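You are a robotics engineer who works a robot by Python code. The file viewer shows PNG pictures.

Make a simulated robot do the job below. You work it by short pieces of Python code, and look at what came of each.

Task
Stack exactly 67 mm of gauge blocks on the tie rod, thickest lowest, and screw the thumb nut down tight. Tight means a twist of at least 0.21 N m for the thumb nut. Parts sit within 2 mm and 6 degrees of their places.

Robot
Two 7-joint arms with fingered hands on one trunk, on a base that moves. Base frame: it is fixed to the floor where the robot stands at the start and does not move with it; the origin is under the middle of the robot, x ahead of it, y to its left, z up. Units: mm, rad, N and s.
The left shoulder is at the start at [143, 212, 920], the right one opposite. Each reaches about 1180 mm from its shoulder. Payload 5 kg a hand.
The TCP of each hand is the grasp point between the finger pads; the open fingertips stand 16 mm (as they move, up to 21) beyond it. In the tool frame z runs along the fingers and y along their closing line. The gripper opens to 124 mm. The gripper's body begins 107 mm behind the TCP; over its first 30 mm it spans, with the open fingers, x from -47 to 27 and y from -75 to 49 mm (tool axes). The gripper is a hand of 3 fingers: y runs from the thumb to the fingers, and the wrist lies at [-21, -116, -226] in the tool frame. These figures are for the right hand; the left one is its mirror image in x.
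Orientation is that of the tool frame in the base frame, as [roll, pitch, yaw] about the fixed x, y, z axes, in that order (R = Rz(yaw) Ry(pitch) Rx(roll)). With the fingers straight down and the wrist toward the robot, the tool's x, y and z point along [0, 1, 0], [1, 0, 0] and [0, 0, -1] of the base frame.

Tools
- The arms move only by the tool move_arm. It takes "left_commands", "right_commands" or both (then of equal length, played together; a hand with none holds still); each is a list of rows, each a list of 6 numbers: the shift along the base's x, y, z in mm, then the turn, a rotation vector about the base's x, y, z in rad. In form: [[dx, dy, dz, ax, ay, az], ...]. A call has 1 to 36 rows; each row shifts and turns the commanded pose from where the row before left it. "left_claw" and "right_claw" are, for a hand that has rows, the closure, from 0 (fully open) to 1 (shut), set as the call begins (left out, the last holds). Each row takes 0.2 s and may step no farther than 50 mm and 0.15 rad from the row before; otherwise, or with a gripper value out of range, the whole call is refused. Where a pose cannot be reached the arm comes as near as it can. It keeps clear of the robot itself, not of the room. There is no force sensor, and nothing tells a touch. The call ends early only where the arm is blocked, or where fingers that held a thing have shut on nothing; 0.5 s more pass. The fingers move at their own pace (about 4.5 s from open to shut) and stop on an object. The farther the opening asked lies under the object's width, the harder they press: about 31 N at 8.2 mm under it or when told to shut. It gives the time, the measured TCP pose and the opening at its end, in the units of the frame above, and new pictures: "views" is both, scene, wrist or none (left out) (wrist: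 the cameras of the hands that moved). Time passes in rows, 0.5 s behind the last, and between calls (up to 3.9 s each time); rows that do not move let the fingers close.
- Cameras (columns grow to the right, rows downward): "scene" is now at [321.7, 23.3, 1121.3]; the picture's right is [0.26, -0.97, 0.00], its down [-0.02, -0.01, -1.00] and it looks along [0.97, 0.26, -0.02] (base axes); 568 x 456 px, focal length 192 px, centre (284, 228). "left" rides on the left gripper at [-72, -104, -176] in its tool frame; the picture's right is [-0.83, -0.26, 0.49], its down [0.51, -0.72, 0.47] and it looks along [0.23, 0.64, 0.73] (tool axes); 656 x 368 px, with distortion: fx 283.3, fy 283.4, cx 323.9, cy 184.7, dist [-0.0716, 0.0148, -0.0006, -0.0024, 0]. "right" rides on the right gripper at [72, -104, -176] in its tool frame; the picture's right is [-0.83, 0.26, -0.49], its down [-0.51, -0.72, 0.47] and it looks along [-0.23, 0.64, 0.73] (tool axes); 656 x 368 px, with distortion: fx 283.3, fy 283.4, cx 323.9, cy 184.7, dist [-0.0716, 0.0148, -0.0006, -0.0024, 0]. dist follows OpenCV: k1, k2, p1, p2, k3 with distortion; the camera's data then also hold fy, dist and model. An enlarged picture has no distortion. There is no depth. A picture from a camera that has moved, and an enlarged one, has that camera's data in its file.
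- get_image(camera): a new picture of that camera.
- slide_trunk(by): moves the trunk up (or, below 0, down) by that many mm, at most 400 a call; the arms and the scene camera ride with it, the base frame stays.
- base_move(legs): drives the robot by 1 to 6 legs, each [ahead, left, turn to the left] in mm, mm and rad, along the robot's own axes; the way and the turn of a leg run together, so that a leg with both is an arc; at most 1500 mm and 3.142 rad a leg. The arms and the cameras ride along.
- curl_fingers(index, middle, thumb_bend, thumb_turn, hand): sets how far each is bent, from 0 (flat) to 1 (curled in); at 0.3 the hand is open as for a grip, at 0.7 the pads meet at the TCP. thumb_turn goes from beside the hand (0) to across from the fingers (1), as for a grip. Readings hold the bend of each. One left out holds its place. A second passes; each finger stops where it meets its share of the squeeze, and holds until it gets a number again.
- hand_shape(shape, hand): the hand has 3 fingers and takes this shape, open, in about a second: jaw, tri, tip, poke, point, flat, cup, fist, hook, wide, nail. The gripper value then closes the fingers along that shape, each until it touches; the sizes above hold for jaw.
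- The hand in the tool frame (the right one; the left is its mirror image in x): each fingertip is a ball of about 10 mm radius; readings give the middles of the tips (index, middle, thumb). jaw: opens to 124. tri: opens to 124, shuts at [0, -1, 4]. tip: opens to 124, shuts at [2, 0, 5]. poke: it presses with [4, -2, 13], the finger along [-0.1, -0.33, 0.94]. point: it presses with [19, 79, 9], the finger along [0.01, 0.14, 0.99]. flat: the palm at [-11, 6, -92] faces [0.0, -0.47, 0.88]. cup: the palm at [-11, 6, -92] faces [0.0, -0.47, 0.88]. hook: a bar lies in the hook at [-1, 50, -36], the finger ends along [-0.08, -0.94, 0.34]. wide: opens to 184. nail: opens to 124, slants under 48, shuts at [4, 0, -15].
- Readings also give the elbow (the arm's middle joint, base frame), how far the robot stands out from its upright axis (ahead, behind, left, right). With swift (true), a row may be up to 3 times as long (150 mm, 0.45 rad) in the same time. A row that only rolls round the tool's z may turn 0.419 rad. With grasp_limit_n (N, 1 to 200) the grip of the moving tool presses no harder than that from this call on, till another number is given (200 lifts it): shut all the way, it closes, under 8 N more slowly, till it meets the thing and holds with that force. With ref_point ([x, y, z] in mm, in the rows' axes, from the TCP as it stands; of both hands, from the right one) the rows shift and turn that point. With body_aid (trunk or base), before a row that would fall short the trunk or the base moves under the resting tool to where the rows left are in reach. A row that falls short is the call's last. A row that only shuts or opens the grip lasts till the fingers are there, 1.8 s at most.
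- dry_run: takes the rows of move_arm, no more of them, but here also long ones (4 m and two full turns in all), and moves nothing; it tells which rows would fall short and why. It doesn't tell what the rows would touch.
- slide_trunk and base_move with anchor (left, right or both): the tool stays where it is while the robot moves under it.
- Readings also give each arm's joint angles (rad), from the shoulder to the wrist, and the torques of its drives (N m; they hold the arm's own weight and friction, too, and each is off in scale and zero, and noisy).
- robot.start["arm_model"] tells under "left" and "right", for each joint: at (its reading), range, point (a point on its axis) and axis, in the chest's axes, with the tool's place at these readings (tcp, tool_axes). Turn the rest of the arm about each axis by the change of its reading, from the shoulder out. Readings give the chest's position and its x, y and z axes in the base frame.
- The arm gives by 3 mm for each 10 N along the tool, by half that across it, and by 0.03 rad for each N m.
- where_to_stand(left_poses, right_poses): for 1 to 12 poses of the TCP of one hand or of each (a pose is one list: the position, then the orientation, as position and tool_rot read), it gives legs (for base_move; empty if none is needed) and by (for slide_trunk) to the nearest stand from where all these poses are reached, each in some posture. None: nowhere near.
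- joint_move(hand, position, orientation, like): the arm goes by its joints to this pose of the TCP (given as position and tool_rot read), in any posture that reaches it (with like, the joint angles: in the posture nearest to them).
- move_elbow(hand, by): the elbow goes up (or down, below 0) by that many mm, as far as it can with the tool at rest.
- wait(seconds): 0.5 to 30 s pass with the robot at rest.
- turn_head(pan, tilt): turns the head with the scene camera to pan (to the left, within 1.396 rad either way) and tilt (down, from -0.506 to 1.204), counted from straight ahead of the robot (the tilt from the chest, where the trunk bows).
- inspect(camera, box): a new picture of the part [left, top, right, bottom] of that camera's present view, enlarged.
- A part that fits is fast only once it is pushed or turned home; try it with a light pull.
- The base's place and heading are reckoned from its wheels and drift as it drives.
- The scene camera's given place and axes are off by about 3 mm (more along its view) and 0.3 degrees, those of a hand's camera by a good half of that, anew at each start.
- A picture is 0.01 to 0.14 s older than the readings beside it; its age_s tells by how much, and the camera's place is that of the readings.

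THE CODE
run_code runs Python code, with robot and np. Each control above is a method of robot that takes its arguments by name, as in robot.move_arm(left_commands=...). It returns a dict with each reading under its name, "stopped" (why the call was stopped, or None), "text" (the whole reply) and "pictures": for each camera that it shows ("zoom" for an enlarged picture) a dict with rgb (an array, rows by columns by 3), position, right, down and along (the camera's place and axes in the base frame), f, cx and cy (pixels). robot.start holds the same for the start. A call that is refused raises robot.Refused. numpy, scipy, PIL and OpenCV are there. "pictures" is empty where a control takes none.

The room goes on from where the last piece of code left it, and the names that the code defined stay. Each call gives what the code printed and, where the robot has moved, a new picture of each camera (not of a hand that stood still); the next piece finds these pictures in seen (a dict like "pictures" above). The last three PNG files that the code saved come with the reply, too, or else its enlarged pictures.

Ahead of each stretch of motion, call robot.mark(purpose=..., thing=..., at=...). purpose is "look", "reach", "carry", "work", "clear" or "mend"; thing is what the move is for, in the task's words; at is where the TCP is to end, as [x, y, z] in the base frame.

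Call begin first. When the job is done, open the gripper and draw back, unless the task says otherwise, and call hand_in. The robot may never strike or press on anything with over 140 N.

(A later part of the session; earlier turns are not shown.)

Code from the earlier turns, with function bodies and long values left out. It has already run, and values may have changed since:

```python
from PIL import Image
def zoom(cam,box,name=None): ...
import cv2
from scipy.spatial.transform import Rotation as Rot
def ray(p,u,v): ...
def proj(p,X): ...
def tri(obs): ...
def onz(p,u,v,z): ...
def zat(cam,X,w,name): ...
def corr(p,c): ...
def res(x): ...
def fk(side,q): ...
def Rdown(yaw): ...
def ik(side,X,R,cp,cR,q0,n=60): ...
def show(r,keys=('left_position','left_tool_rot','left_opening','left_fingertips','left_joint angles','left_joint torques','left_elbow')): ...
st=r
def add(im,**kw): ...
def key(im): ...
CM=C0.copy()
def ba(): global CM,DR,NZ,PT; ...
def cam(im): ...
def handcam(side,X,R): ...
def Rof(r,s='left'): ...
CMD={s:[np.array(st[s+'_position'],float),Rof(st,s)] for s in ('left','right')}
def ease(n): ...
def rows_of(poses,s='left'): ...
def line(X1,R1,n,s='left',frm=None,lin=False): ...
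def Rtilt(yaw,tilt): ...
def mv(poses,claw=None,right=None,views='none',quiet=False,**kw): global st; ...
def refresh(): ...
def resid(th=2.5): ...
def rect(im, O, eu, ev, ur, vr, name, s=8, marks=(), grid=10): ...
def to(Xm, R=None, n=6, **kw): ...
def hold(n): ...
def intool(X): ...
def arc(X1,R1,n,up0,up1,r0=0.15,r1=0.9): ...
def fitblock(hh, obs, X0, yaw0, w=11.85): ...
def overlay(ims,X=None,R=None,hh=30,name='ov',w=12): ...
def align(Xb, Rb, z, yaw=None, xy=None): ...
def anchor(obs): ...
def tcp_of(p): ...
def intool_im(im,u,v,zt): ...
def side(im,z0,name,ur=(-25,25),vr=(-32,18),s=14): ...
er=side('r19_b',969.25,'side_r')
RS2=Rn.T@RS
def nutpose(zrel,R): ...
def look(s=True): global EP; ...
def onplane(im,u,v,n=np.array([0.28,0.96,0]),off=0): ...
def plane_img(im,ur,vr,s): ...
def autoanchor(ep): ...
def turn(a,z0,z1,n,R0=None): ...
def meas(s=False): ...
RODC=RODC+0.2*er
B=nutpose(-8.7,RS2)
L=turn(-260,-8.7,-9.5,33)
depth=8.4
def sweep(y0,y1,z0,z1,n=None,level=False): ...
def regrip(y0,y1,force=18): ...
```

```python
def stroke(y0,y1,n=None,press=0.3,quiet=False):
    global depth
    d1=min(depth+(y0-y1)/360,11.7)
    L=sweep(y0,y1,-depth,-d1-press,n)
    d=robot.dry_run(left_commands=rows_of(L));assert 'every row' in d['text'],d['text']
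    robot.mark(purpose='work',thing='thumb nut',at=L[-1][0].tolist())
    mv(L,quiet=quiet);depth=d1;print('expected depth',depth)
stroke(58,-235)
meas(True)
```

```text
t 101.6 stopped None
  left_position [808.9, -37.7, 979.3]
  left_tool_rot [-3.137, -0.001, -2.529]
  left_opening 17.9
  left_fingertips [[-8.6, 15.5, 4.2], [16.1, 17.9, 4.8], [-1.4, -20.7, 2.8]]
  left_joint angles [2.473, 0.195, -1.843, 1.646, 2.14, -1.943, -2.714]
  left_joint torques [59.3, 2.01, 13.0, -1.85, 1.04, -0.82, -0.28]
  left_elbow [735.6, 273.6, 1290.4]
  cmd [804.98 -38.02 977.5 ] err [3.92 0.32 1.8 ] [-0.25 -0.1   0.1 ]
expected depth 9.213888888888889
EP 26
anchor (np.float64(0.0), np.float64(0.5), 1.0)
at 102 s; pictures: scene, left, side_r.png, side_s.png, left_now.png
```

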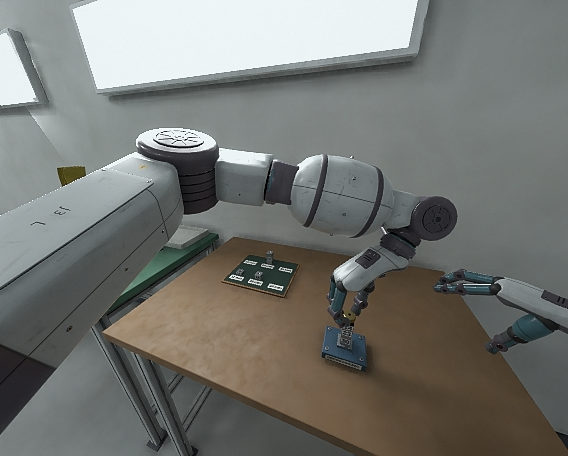

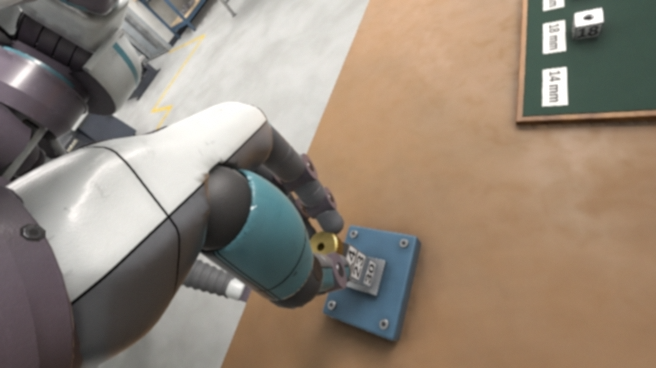

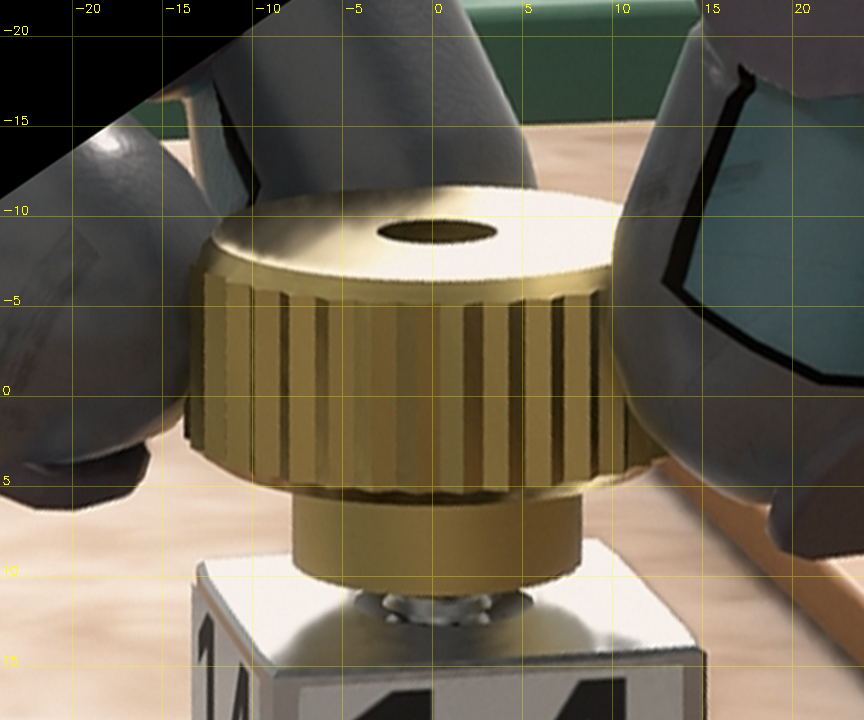

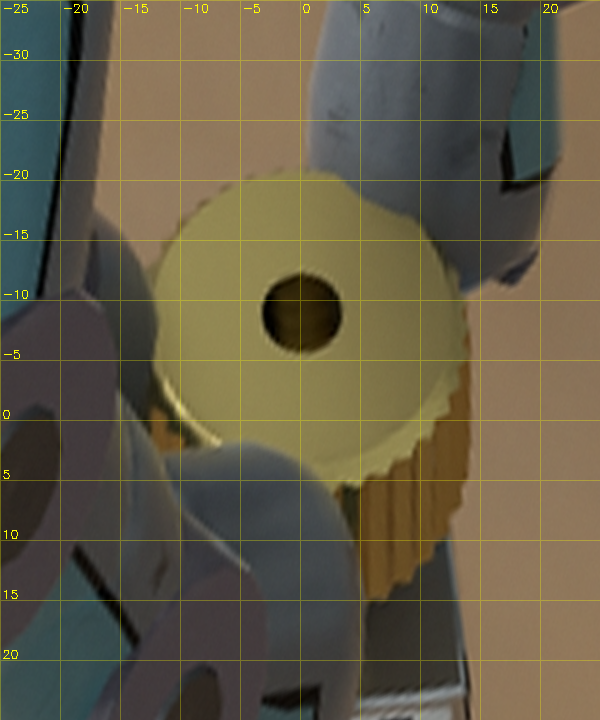

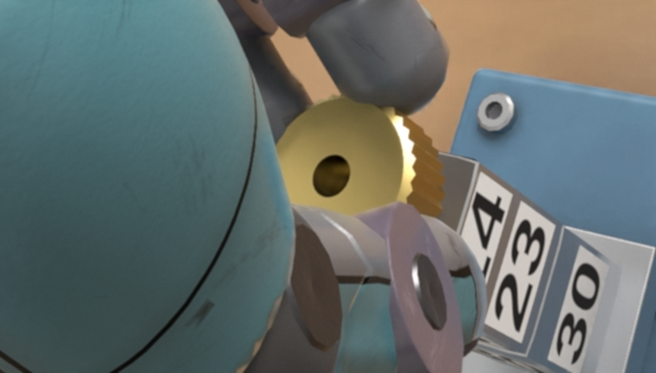

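```python
RODC[2]-=0.6
for k in range(2):
    regrip(-235,58)
    stroke(58,-235)
    assert not st['stopped']
meas(True)
```

```text
open 40.5 [[-8.1, 29.1, 4.9], [15.0, 28.9, 4.8], [0.6, -31.0, 2.9]]
t 112.7 stopped None
  left_position [808.2, -43.4, 979.2]
  left_tool_rot [3.141, -0.001, 2.586]
  left_opening 21.5
  left_fingertips [[-9.0, 16.5, 4.4], [15.7, 18.3, 4.5], [-1.3, -21.1, 1.8]]
  left_joint angles [2.649, 0.213, -1.937, 1.979, 1.637, -1.74, 2.642]
  left_joint torques [54.05, 4.17, 10.98, -5.26, -0.51, -0.91, -0.06]
  left_elbow [701.1, 282.4, 1365.9]
  cmd [806.75 -42.28 977.2 ] err [ 1.45 -1.12  2.  ] [0.06 0.03 0.17]
t 120.3 stopped None
  left_position [806.6, -37.6, 978.5]
  left_tool_rot [-3.136, -0.006, -2.534]
  left_opening 18.8
  left_fingertips [[-8.8, 16.3, 4.1], [16.7, 16.9, 3.8], [0.4, -21.7, 2.8]]
  left_joint angles [2.438, 0.206, -1.796, 1.646, 2.115, -1.976, -2.695]
  left_joint torques [61.0, 2.08, 13.79, -2.41, 1.01, -1.09, -0.11]
  left_elbow [739.2, 278.6, 1274.2]
  cmd [804.98 -38.02 976.08] err [1.62 0.42 2.42] [-0.46  0.1  -0.19]
expected depth 10.027777777777777
open 40.2 [[-8.7, 28.5, 3.7], [15.5, 28.7, 4.8], [0.5, -30.8, 2.9]]
t 131.8 stopped None
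  left_position [807.0, -42.5, 979.4]
  left_tool_rot [-3.14, -0.002, 2.585]
  left_opening 18.5
  left_fingertips [[-8.8, 15.7, 5.2], [15.5, 18.1, 5.1], [-0.5, -21.8, 2.5]]
  left_joint angles [2.625, 0.223, -1.913, 1.979, 1.621, -1.766, 2.644]
  left_joint torques [52.89, 4.95, 11.96, -5.37, -0.34, -0.83, -0.06]
  left_elbow [706.5, 284.4, 1354.8]
  cmd [806.75 -42.28 976.38] err [ 0.25 -0.22  3.02] [-0.02  0.15  0.11]
t 139.5 stopped None
  left_position [808.5, -37.6, 978.4]
  left_tool_rot [-3.141, -0.01, -2.531]
  left_opening 17.7
  left_fingertips [[-8.8, 15.7, 5.2], [15.9, 18.3, 5.1], [-0.2, -21.1, 3.7]]
  left_joint angles [2.47, 0.195, -1.84, 1.642, 2.143, -1.946, -2.717]
  left_joint torques [60.12, 1.97, 14.01, -2.16, 1.23, -0.49, -0.25]
  left_elbow [735.1, 272.8, 1288.3]
  cmd [804.98 -38.02 975.27] err [3.52 0.42 3.13] [-0.36  0.45 -0.02]
expected depth 10.841666666666665
EP 27
anchor (np.float64(-1.2), np.float64(-2.1), 0.99)
at 139 s; pictures: scene, side_r.png, side_s.png, left_now.png
```

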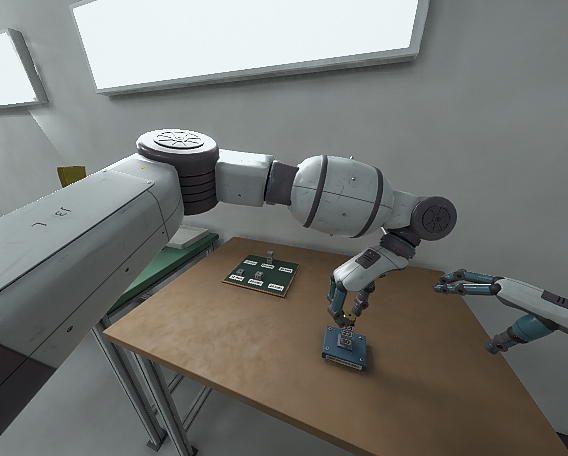

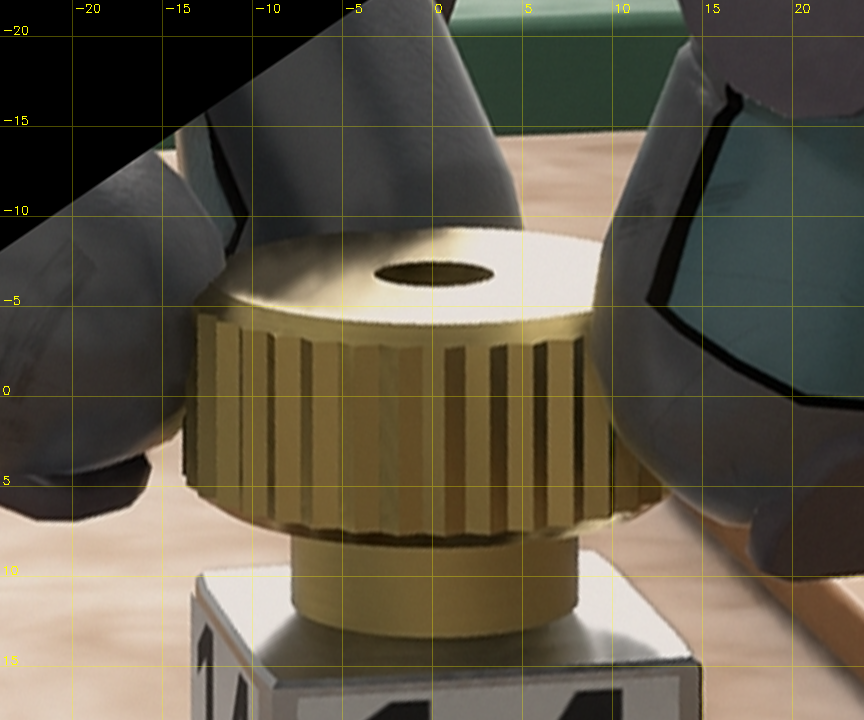

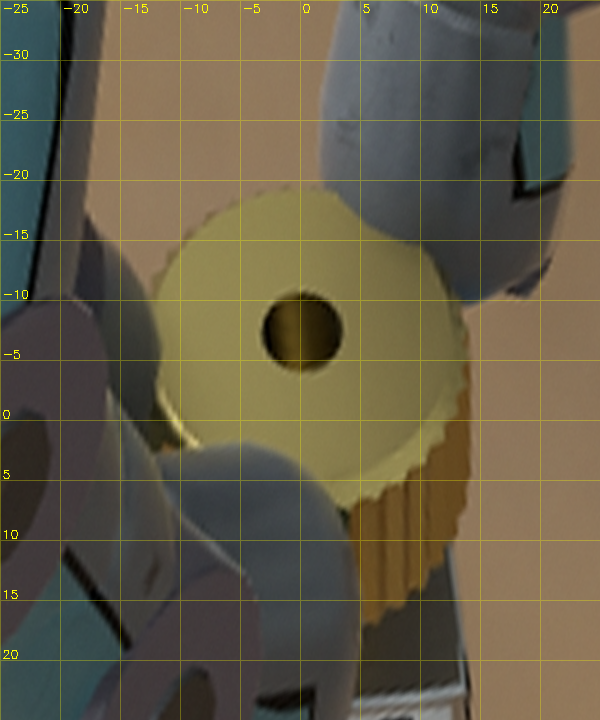

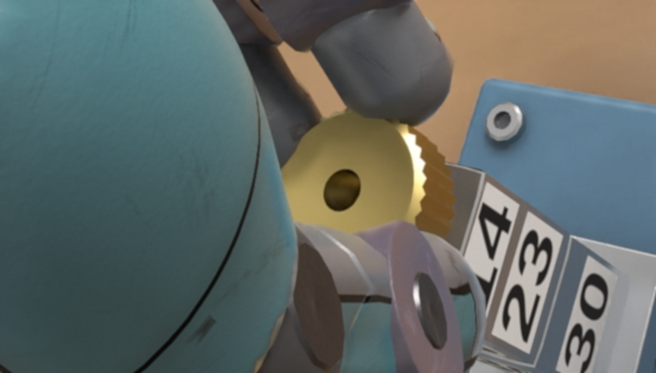

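```python
def rows_of(poses,s='left'):
    X0,R=CMD[s];out=[];prev=np.zeros(3)
    for X2,R2 in poses:
        c=np.round(X2-X0,1);out.append([float(v) for v in np.r_[np.round(c-prev,1),Rot.from_matrix(R2@R.T).as_rotvec()]]);prev=c;R=R2
    return out
mv(hold(1),claw=0.685,quiet=True);print(st['left_opening'],st['left_position'],st['left_joint torques'])
CMD['left'][0][2]+=2.8
L=sweep(-235,58,-depth+2.8+(-0.3),-depth)
robot.mark(purpose='work',thing='thumb nut',at=L[-1][0].tolist())
mv(L,quiet=True);print(st['left_joint torques'])
mv(hold(1),claw=1.0,grasp_limit_n=20)
stroke(58,-160)
meas(True)
```

```text
40.6 [806.6, -38.9, 979.5] [60.96, 2.26, 11.7, -2.97, 0.28, -0.99, 0.02]
[54.31, 3.91, 11.94, -5.27, -0.5, -0.79, -0.15]
t 150.5 stopped None
  left_position [807.0, -42.8, 977.1]
  left_tool_rot [-3.139, 0.001, 2.584]
  left_opening 18.5
  left_fingertips [[-7.9, 16.8, 4.8], [14.8, 17.9, 4.5], [0.0, -20.6, 3.2]]
  left_joint angles [2.634, 0.22, -1.923, 1.979, 1.623, -1.752, 2.646]
  left_joint torques [53.23, 5.15, 10.89, -4.11, -0.36, -0.72, 0.03]
  left_elbow [705.3, 285.3, 1356.2]
  cmd [806.75 -42.28 975.57] err [ 0.25 -0.52  1.53] [-0.16  0.03  0.05]
t 156.3 stopped None
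  left_position [801.8, -37.5, 977.2]
  left_tool_rot [3.142, -0.009, -1.216]
  left_opening 17.3
  left_fingertips [[-8.8, 16.7, 3.7], [15.0, 17.8, 5.2], [-0.8, -20.5, 3.1]]
  left_joint angles [2.239, 0.438, -1.576, 1.649, 2.3, -1.59, -1.567]
  left_joint torques [61.46, -0.52, 14.64, -0.91, 1.01, 1.03, -0.25]
  left_elbow [725.7, 382.0, 1188.9]
  cmd [799.9  -38.33 974.66] err [1.9  0.83 2.54] [-0.48 -0.2   0.33]
expected depth 11.447222222222221
EP 28
anchor (np.float64(-1.4), np.float64(-2.3), 0.99)
at 156 s; pictures: scene, left, side_r.png, side_s.png, left_now.png
```

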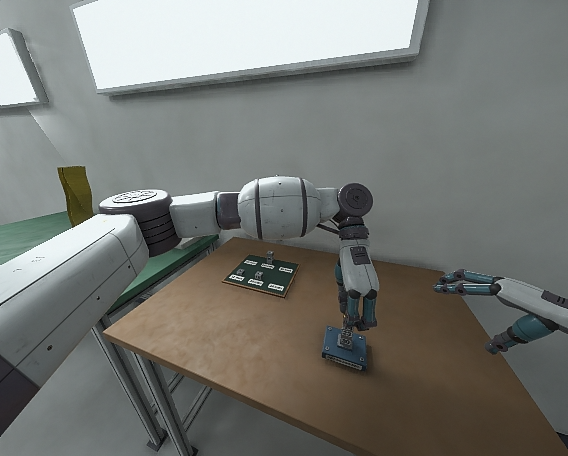

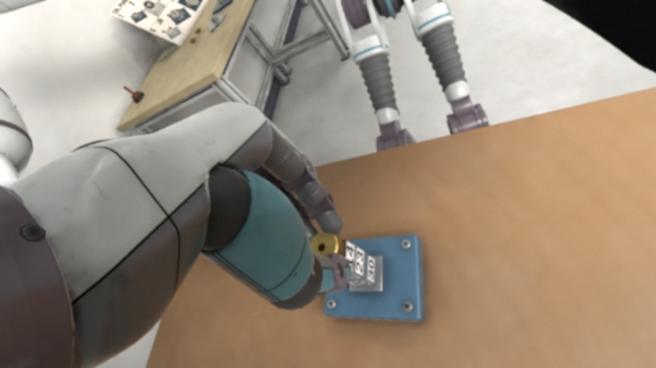

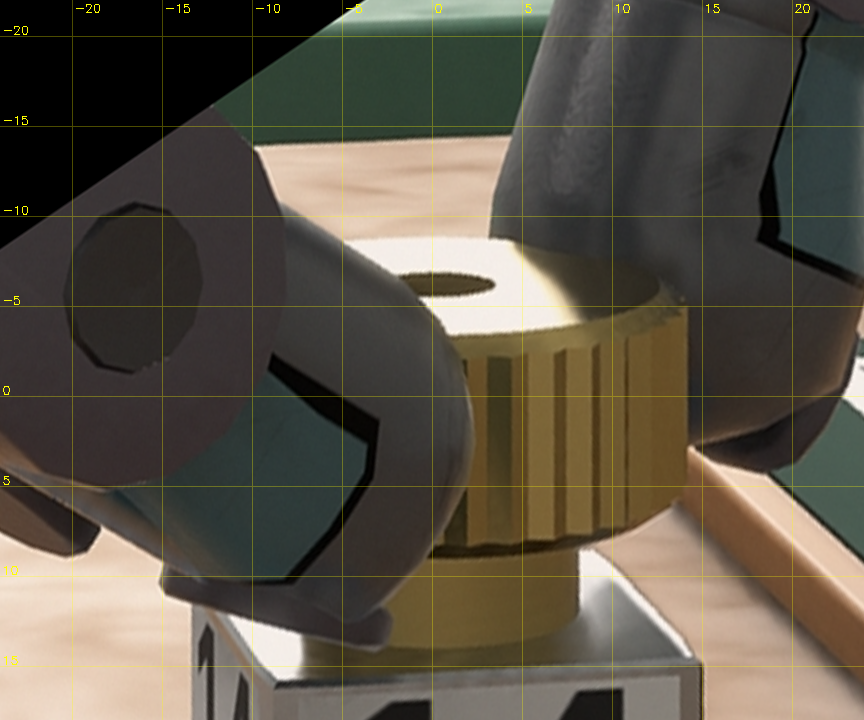

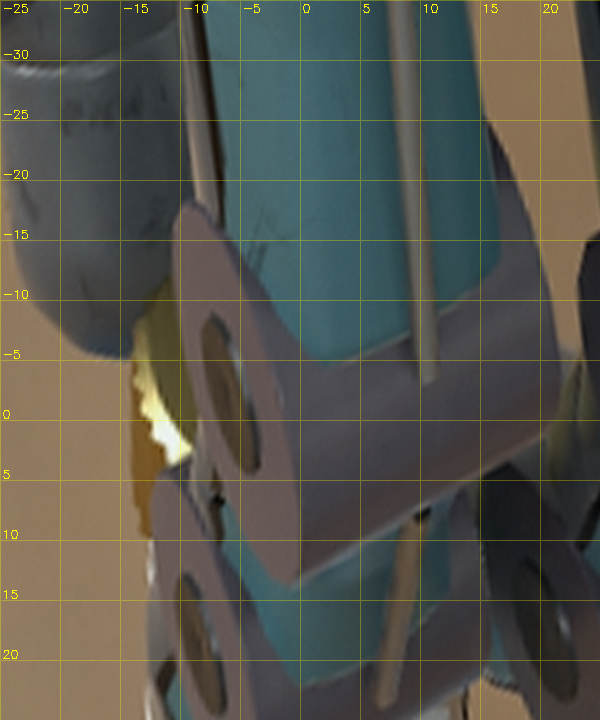

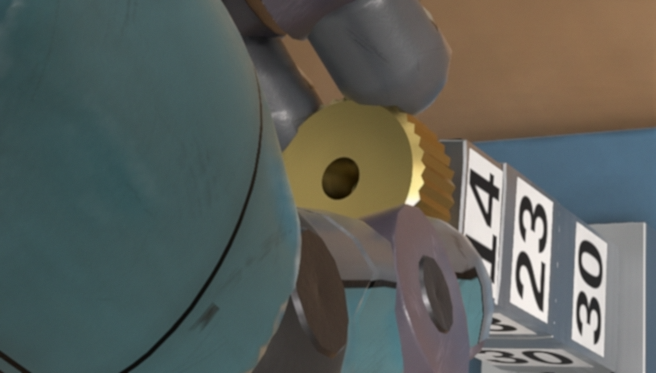

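```python
POL=[]
def knurl(tag):
    p=zoom('left',[295,225,365,265]);X,R=tcp_of(p);q=corr(p,CM[1]);I=p['rgb']
    u0=proj(q,X+R@[4,-1.5,0])[0];g=cv2.GaussianBlur(I[...,0].astype(np.float32),(0,0),2)
    yy,xx=np.mgrid[:g.shape[0],:g.shape[1]];near=(xx-u0[0])**2+(yy-u0[1])**2<62**2
    th=.5*(np.percentile(g[near],15)+np.percentile(g[near],80));n,lab,stt,cen=cv2.connectedComponentsWithStats(((g<th)&near).astype(np.uint8))
    k=1+np.argmax(stt[1:,4]);hull=cv2.convexHull(np.argwhere(lab==k)[:,::-1].astype(np.int32));M=cv2.moments(hull);c=np.array([M['m10'],M['m01']])/M['m00']+.5
    o,d=ray(q,*c);o=R.T@(o-X);d=R.T@d;C=o+d*(0.8-o[2])/d[2]
    A,Rr=np.meshgrid(np.radians(np.arange(110,230,.125)),np.arange(15.5,11.5,-.05))
    uv=proj(q,(X+(C+np.stack([Rr*np.cos(A),Rr*np.sin(A),np.clip(Rr-12.8,0,1.2)],-1)).reshape(-1,3)@R.T)).reshape(A.shape+(2,)).astype(np.float32)
    J=cv2.remap(np.ascontiguousarray(I),uv[...,0]-.5,uv[...,1]-.5,cv2.INTER_CUBIC)
    for x in range(0,960,80):cv2.line(J,(x,0),(x,8),(0,255,255),1)
    cv2.putText(J,str(tag),(2,75),0,.5,(255,0,0),1);POL.append(J);Image.fromarray(np.vstack(POL[-10:])).save('knurl.png');return C
def log(tag):
    e=np.degrees(Rot.from_matrix(Rof(st)@CMD['left'][1].T).as_rotvec())
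    print(tag,'tq',st['left_joint torques'][4:],'roterr',e,'tips',st['left_fingertips'],'C',knurl(tag))
log(-160);y=-160;depth=11.6
for y1 in (-185,-210,-235):
    stroke(y,y1,press=0.15,quiet=True);y=y1;depth=11.6;log(y)
    if st['left_joint torques'][6]<-0.6 or st['stopped']:break
meas(False);Image.fromarray(np.vstack(POL[-10:])).save('knurl.png')
```

```text
-160 tq [1.01, 1.03, -0.25] roterr [-0.48 -0.2   0.33] tips [[-8.8, 16.7, 3.7], [15.0, 17.8, 5.2], [-0.8, -20.5, 3.1]] C [ 4.27 -0.97  0.8 ]
expected depth 11.669444444444444
-185 tq [1.5, 0.67, -0.12] roterr [-0.24 -0.13  0.18] tips [[-9.1, 13.9, 3.9], [15.0, 17.8, 5.2], [-0.8, -22.0, 3.4]] C [ 4.55 -0.88  0.8 ]
expected depth 11.669444444444444
-210 tq [1.05, -0.05, -0.24] roterr [-0.4  -0.01  0.02] tips [[-8.6, 15.4, 4.4], [15.4, 18.1, 5.1], [0.2, -20.9, 2.3]] C [ 4.74 -0.33  0.8 ]
expected depth 11.669444444444444
-235 tq [0.88, -0.67, -0.27] roterr [-0.31 -0.22  0.16] tips [[-8.6, 15.4, 4.4], [15.4, 18.1, 5.1], [0.2, -20.9, 2.3]] C [ 4.83 -0.34  0.8 ]
EP 29
anchor (np.float64(-1.3), np.float64(-2.2), 0.99)
at 160 s; pictures: scene, left, side_r.png, left_now.png, knurl.png
```

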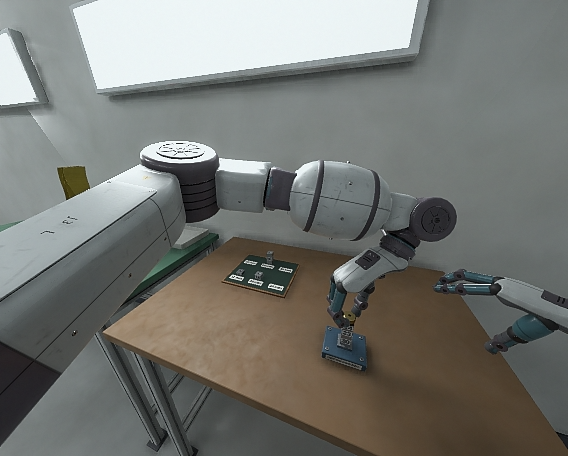

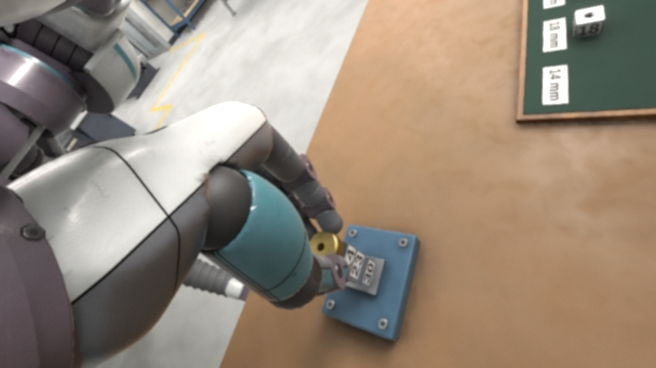

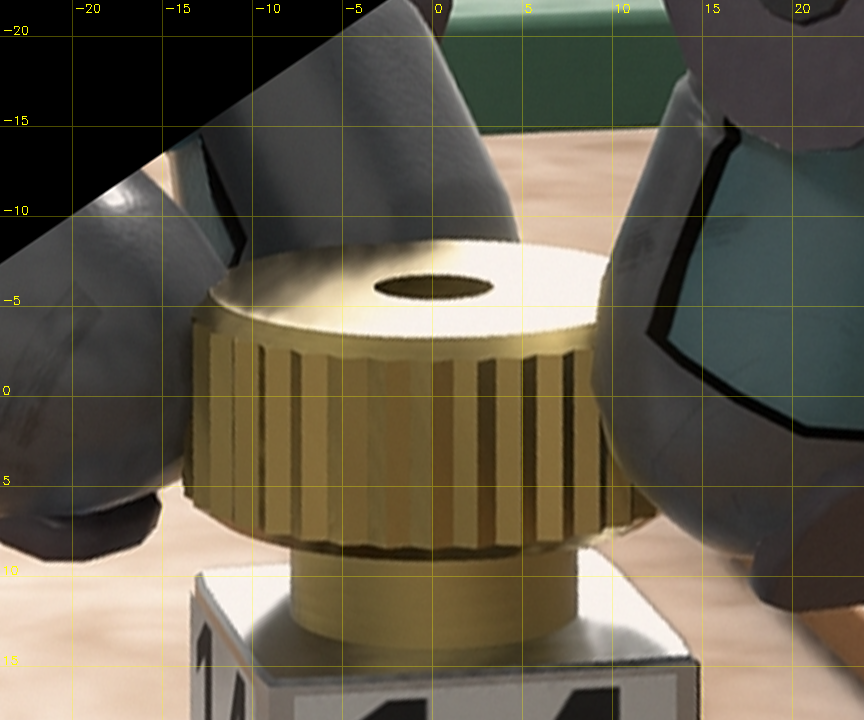

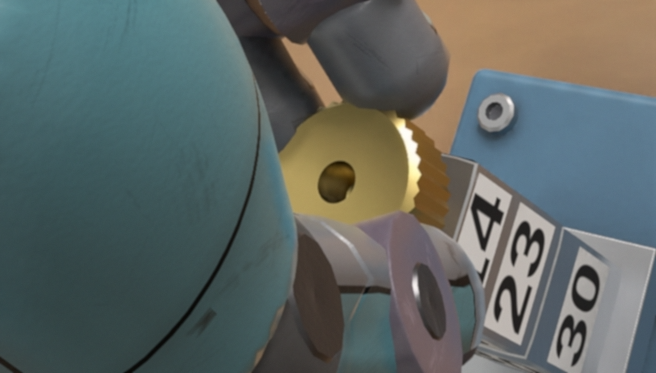

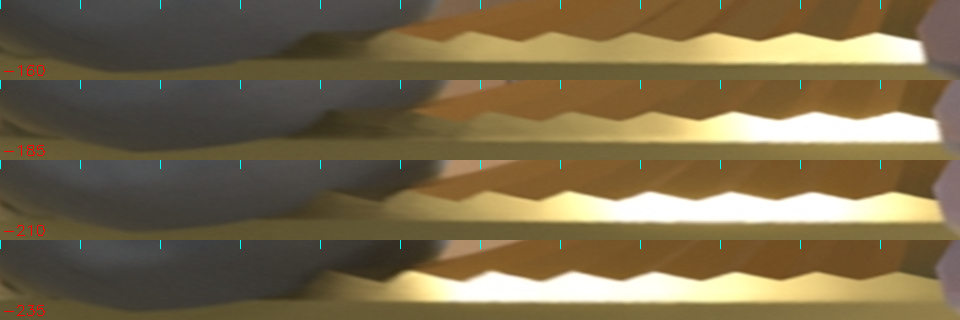

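```python
depth=11.6
mv(hold(1),claw=0.685,quiet=True);print(st['left_opening'],st['left_position'],st['left_joint torques'])
CMD['left'][0][2]+=1.2
L=sweep(-235,-60,-depth+1.2-0.2,-depth)
robot.mark(purpose='work',thing='thumb nut',at=L[-1][0].tolist())
mv(L,quiet=True);print(st['left_joint torques'])
mv(hold(1),claw=1.0,grasp_limit_n=22)
POL=[];y=-60;log(y)
for y1 in (-85,-110,-135):
    stroke(y,y1,press=0.1,quiet=True);y=y1;depth=11.6;log(y)
    if st['left_joint torques'][6]<-0.55 or st['stopped']:break
meas(False);Image.fromarray(np.vstack(POL[-10:])).save('knurl.png')
```

```text
38.7 [805.9, -38.5, 976.3] [60.39, 3.1, 13.22, -2.44, 0.32, -1.05, -0.09]
[50.98, -0.66, 13.52, -4.06, -0.08, 0.93, -0.15]
t 167.9 stopped None
  left_position [802.2, -46.8, 973.7]
  left_tool_rot [-3.137, -0.001, 0.522]
  left_opening 16.5
  left_fingertips [[-8.5, 11.8, 5.5], [16.3, 15.2, 5.2], [-0.3, -23.7, 2.7]]
  left_joint angles [2.634, 0.642, -1.993, 2.142, 1.531, -0.681, 0.506]
  left_joint torques [50.93, 0.6, 13.69, -5.38, -0.42, 0.95, -0.23]
  left_elbow [642.2, 474.1, 1319.2]
  cmd [800.02 -44.73 974.81] err [ 2.18 -2.07 -1.11] [ 0.26  0.08 -0.09]
-60 tq [-0.42, 0.95, -0.23] roterr [ 0.26  0.08 -0.09] tips [[-8.5, 11.8, 5.5], [16.3, 15.2, 5.2], [-0.3, -23.7, 2.7]] C [ 6.4  -2.01  0.8 ]
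expected depth 11.669444444444444
-85 tq [0.42, 0.91, -0.05] roterr [ 0.12 -0.28  0.16] tips [[-8.6, 12.1, 5.5], [14.6, 14.7, 5.2], [-1.8, -22.6, 2.7]] C [ 5.91 -2.2   0.8 ]
expected depth 11.669444444444444
-110 tq [0.23, 1.3, -0.15] roterr [-0.27  0.04  0.46] tips [[-8.6, 12.1, 5.5], [15.3, 14.8, 4.9], [-1.8, -22.6, 2.7]] C [ 5.65 -2.12  0.8 ]
expected depth 11.669444444444444
-135 tq [0.85, 0.93, -0.13] roterr [-0.43  0.02  0.37] tips [[-8.6, 12.1, 5.5], [15.3, 14.8, 4.9], [-0.3, -23.9, 2.9]] C [ 6.14 -1.63  0.8 ]
EP 30
anchor (np.float64(-0.3), np.float64(-0.2), 0.99)
at 171 s; pictures: scene, left, side_r.png, left_now.png, knurl.png
```

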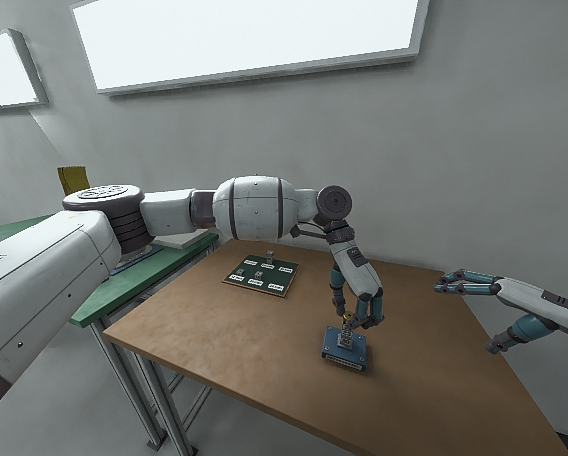

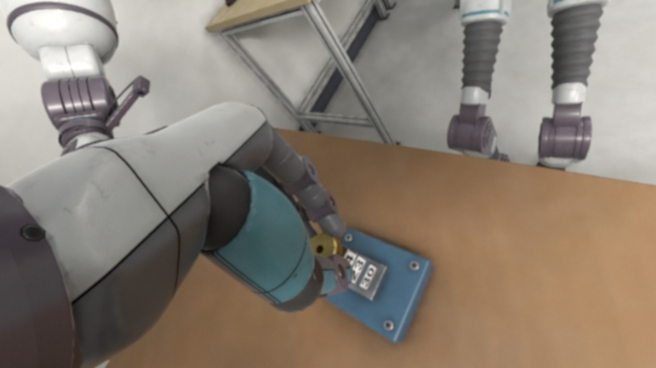

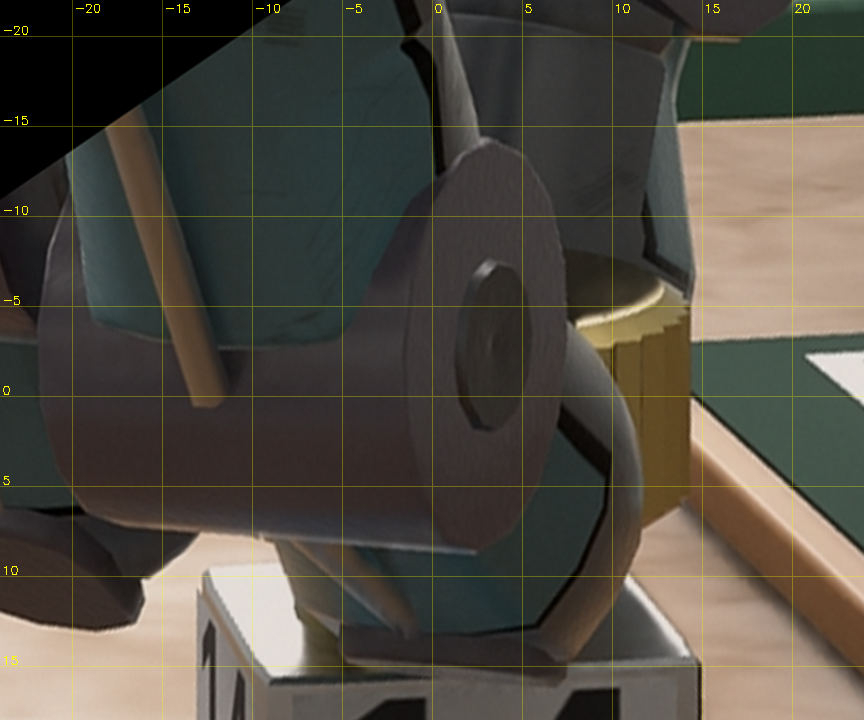

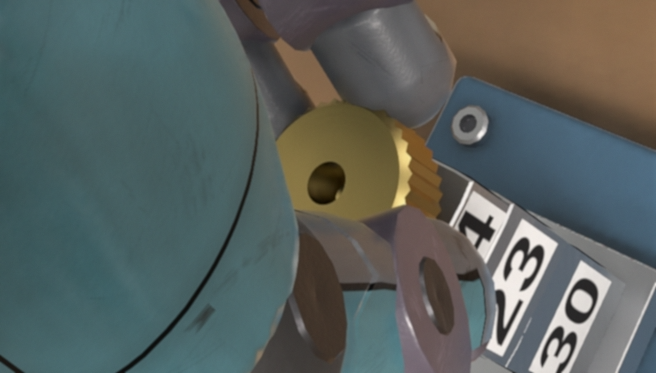

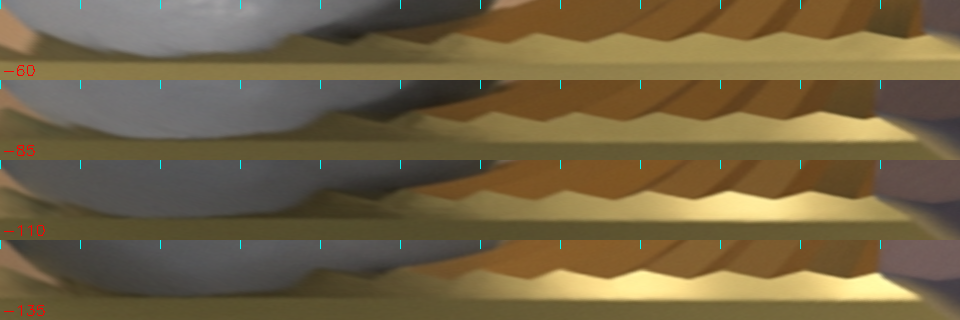

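```python
for y1 in (-160,-185):
    stroke(y,y1,press=0.1,quiet=True);y=y1;depth=11.6;log(y)
    if st['left_joint torques'][6]<-0.6 or st['stopped']:break
meas(False);Image.fromarray(np.vstack(POL[-10:])).save('knurl.png')
```

```text
expected depth 11.669444444444444
-160 tq [0.96, 0.89, -0.25] roterr [-0.29  0.11  0.21] tips [[-8.6, 12.1, 5.5], [15.1, 15.4, 4.9], [-1.5, -22.4, 2.8]] C [ 5.99 -1.74  0.8 ]
expected depth 11.669444444444444
-185 tq [0.97, 0.33, -0.42] roterr [-0.27  0.23  0.52] tips [[-8.8, 12.7, 5.2], [15.5, 15.4, 4.5], [-1.9, -21.9, 2.9]] C [ 5.71 -1.44  0.8 ]
EP 31
anchor (np.float64(-0.2), np.float64(-0.1), 0.99)
at 174 s; pictures: scene, left, side_r.png, left_now.png, knurl.png
```

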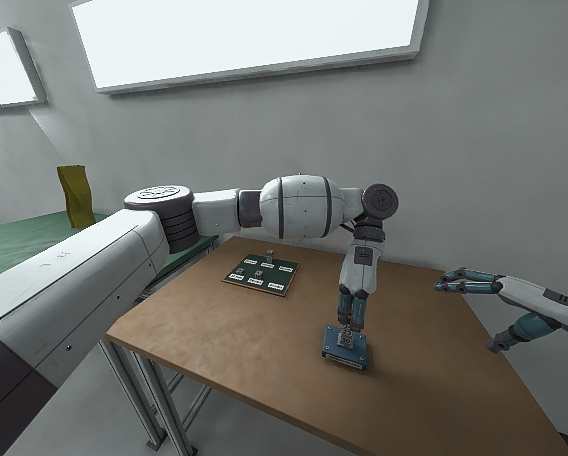

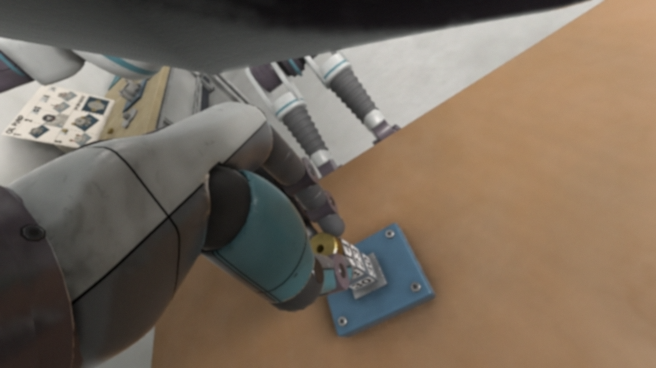

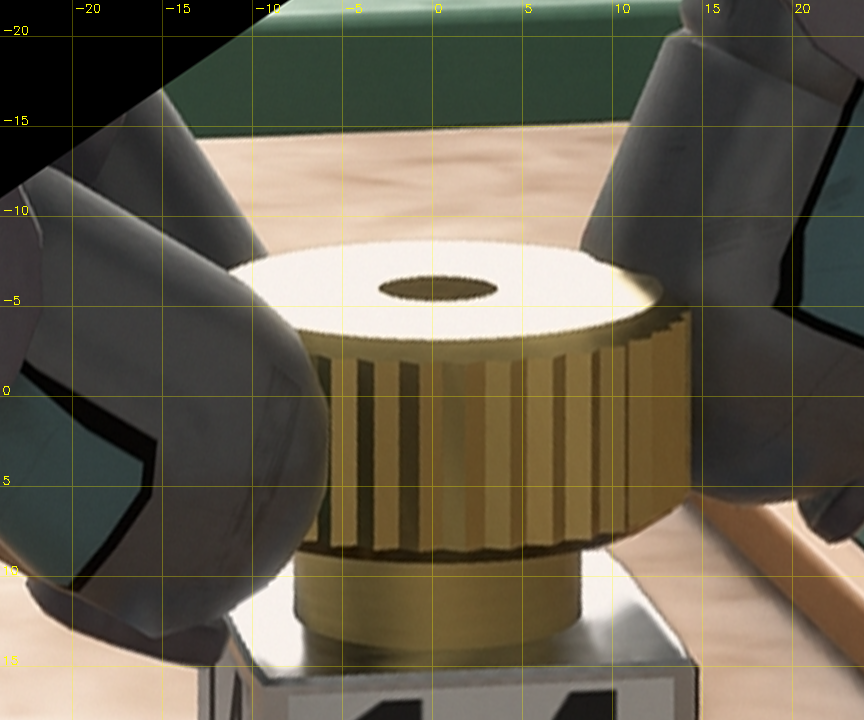

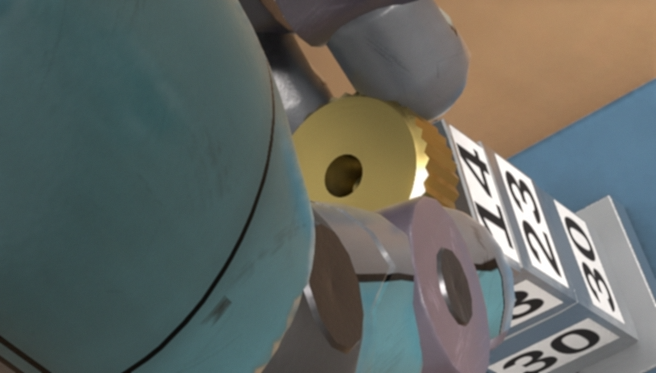

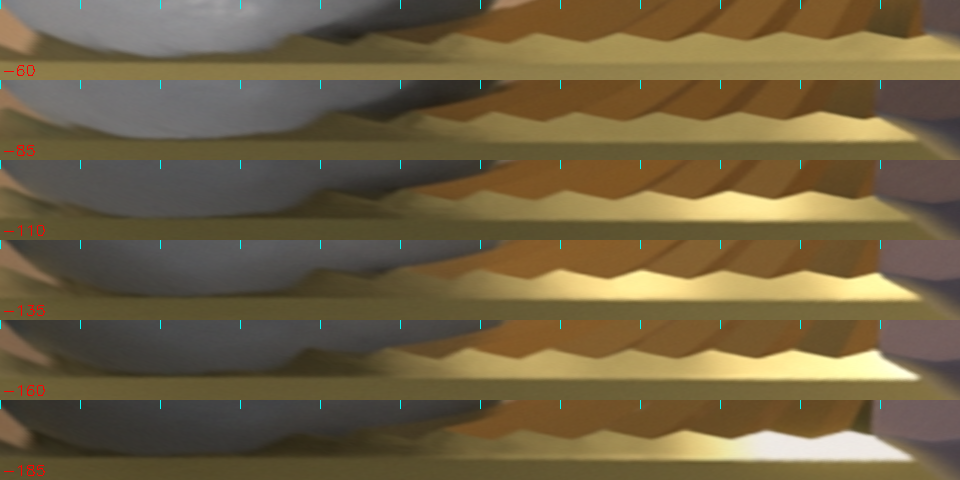

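```python
for y1 in (-192,-199):
    stroke(y,y1,press=0.1,quiet=True);y=y1;depth=11.6;log(y)
meas(False);Image.fromarray(np.vstack(POL[-10:])).save('knurl.png')
```

```text
expected depth 11.619444444444444
-192 tq [0.63, 0.34, -0.28] roterr [0.07 0.31 0.59] tips [[-8.8, 12.7, 5.2], [15.5, 15.4, 4.5], [-1.9, -21.9, 2.9]] C [ 5.82 -1.28  0.8 ]
expected depth 11.619444444444444
-199 tq [0.93, 0.12, -0.46] roterr [0.17 0.16 0.88] tips [[-8.8, 12.7, 5.2], [15.5, 15.4, 4.5], [-1.9, -21.9, 2.9]] C [ 5.86 -1.38  0.8 ]
EP 32
anchor (np.float64(-0.1), np.float64(-0.4), 1.0)
at 175 s; pictures: scene, left, side_r.png, left_now.png, knurl.png
```

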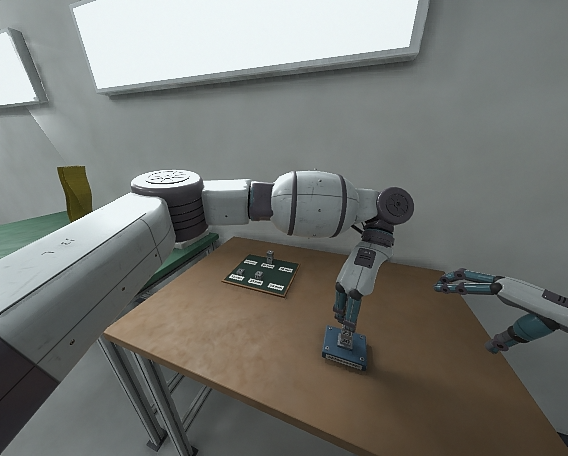

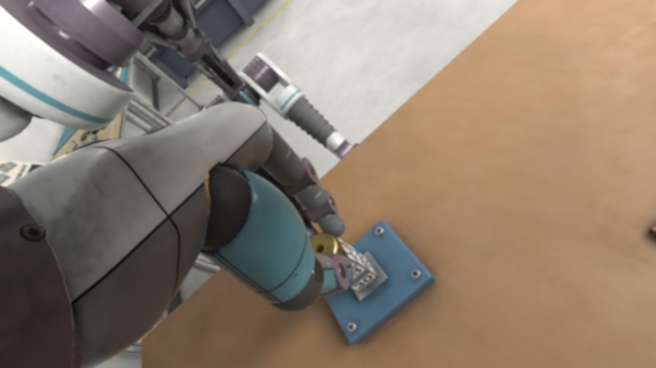

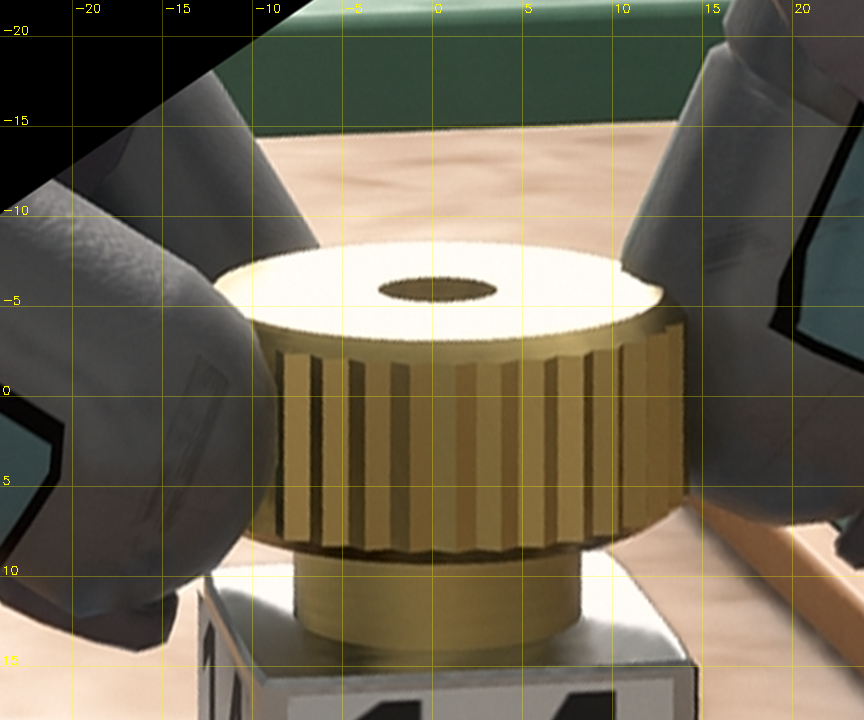

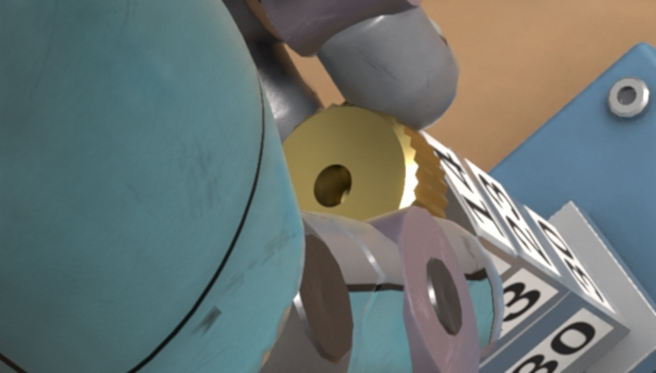

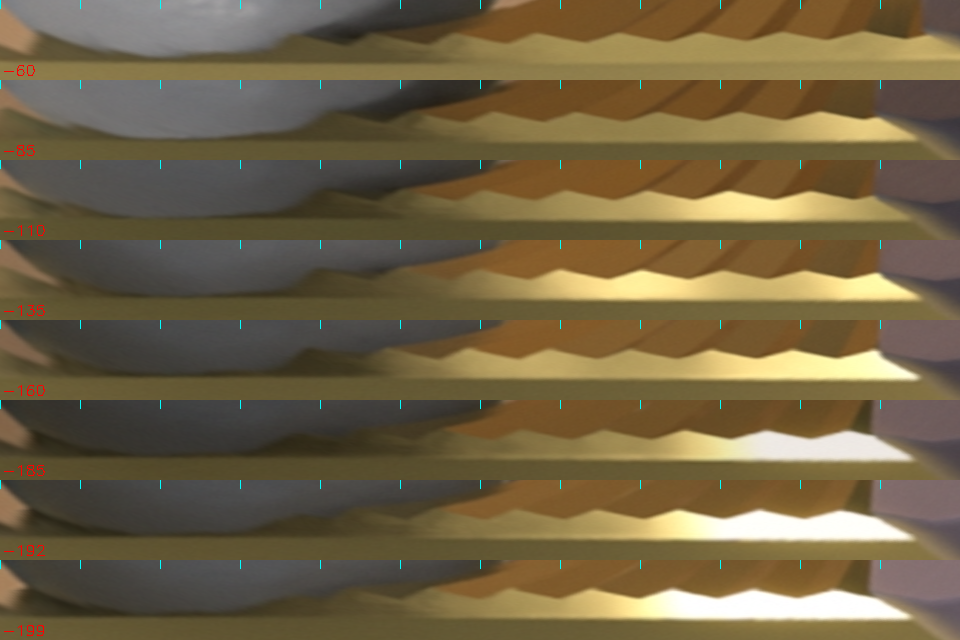

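```python
for y1 in (-207,-215):
    stroke(y,y1,press=0.1,quiet=True);y=y1;depth=11.6;log(y)
meas(False);Image.fromarray(np.vstack(POL[-10:])).save('knurl.png')
```

```text
expected depth 11.622222222222222
-207 tq [0.87, 0.02, -0.39] roterr [0.04 0.08 0.98] tips [[-8.8, 12.7, 5.2], [15.5, 15.4, 4.5], [-1.9, -21.9, 2.9]] C [ 5.91 -1.22  0.8 ]
expected depth 11.622222222222222
-215 tq [0.57, -0.17, -0.45] roterr [0.12 0.38 0.95] tips [[-8.8, 12.7, 5.2], [15.5, 15.4, 4.5], [-2.9, -21.7, 3.1]] C [ 5.94 -1.28  0.8 ]
EP 33
anchor (np.float64(-0.1), np.float64(-0.1), 1.0)
at 177 s; pictures: scene, left, side_r.png, left_now.png, knurl.png
```

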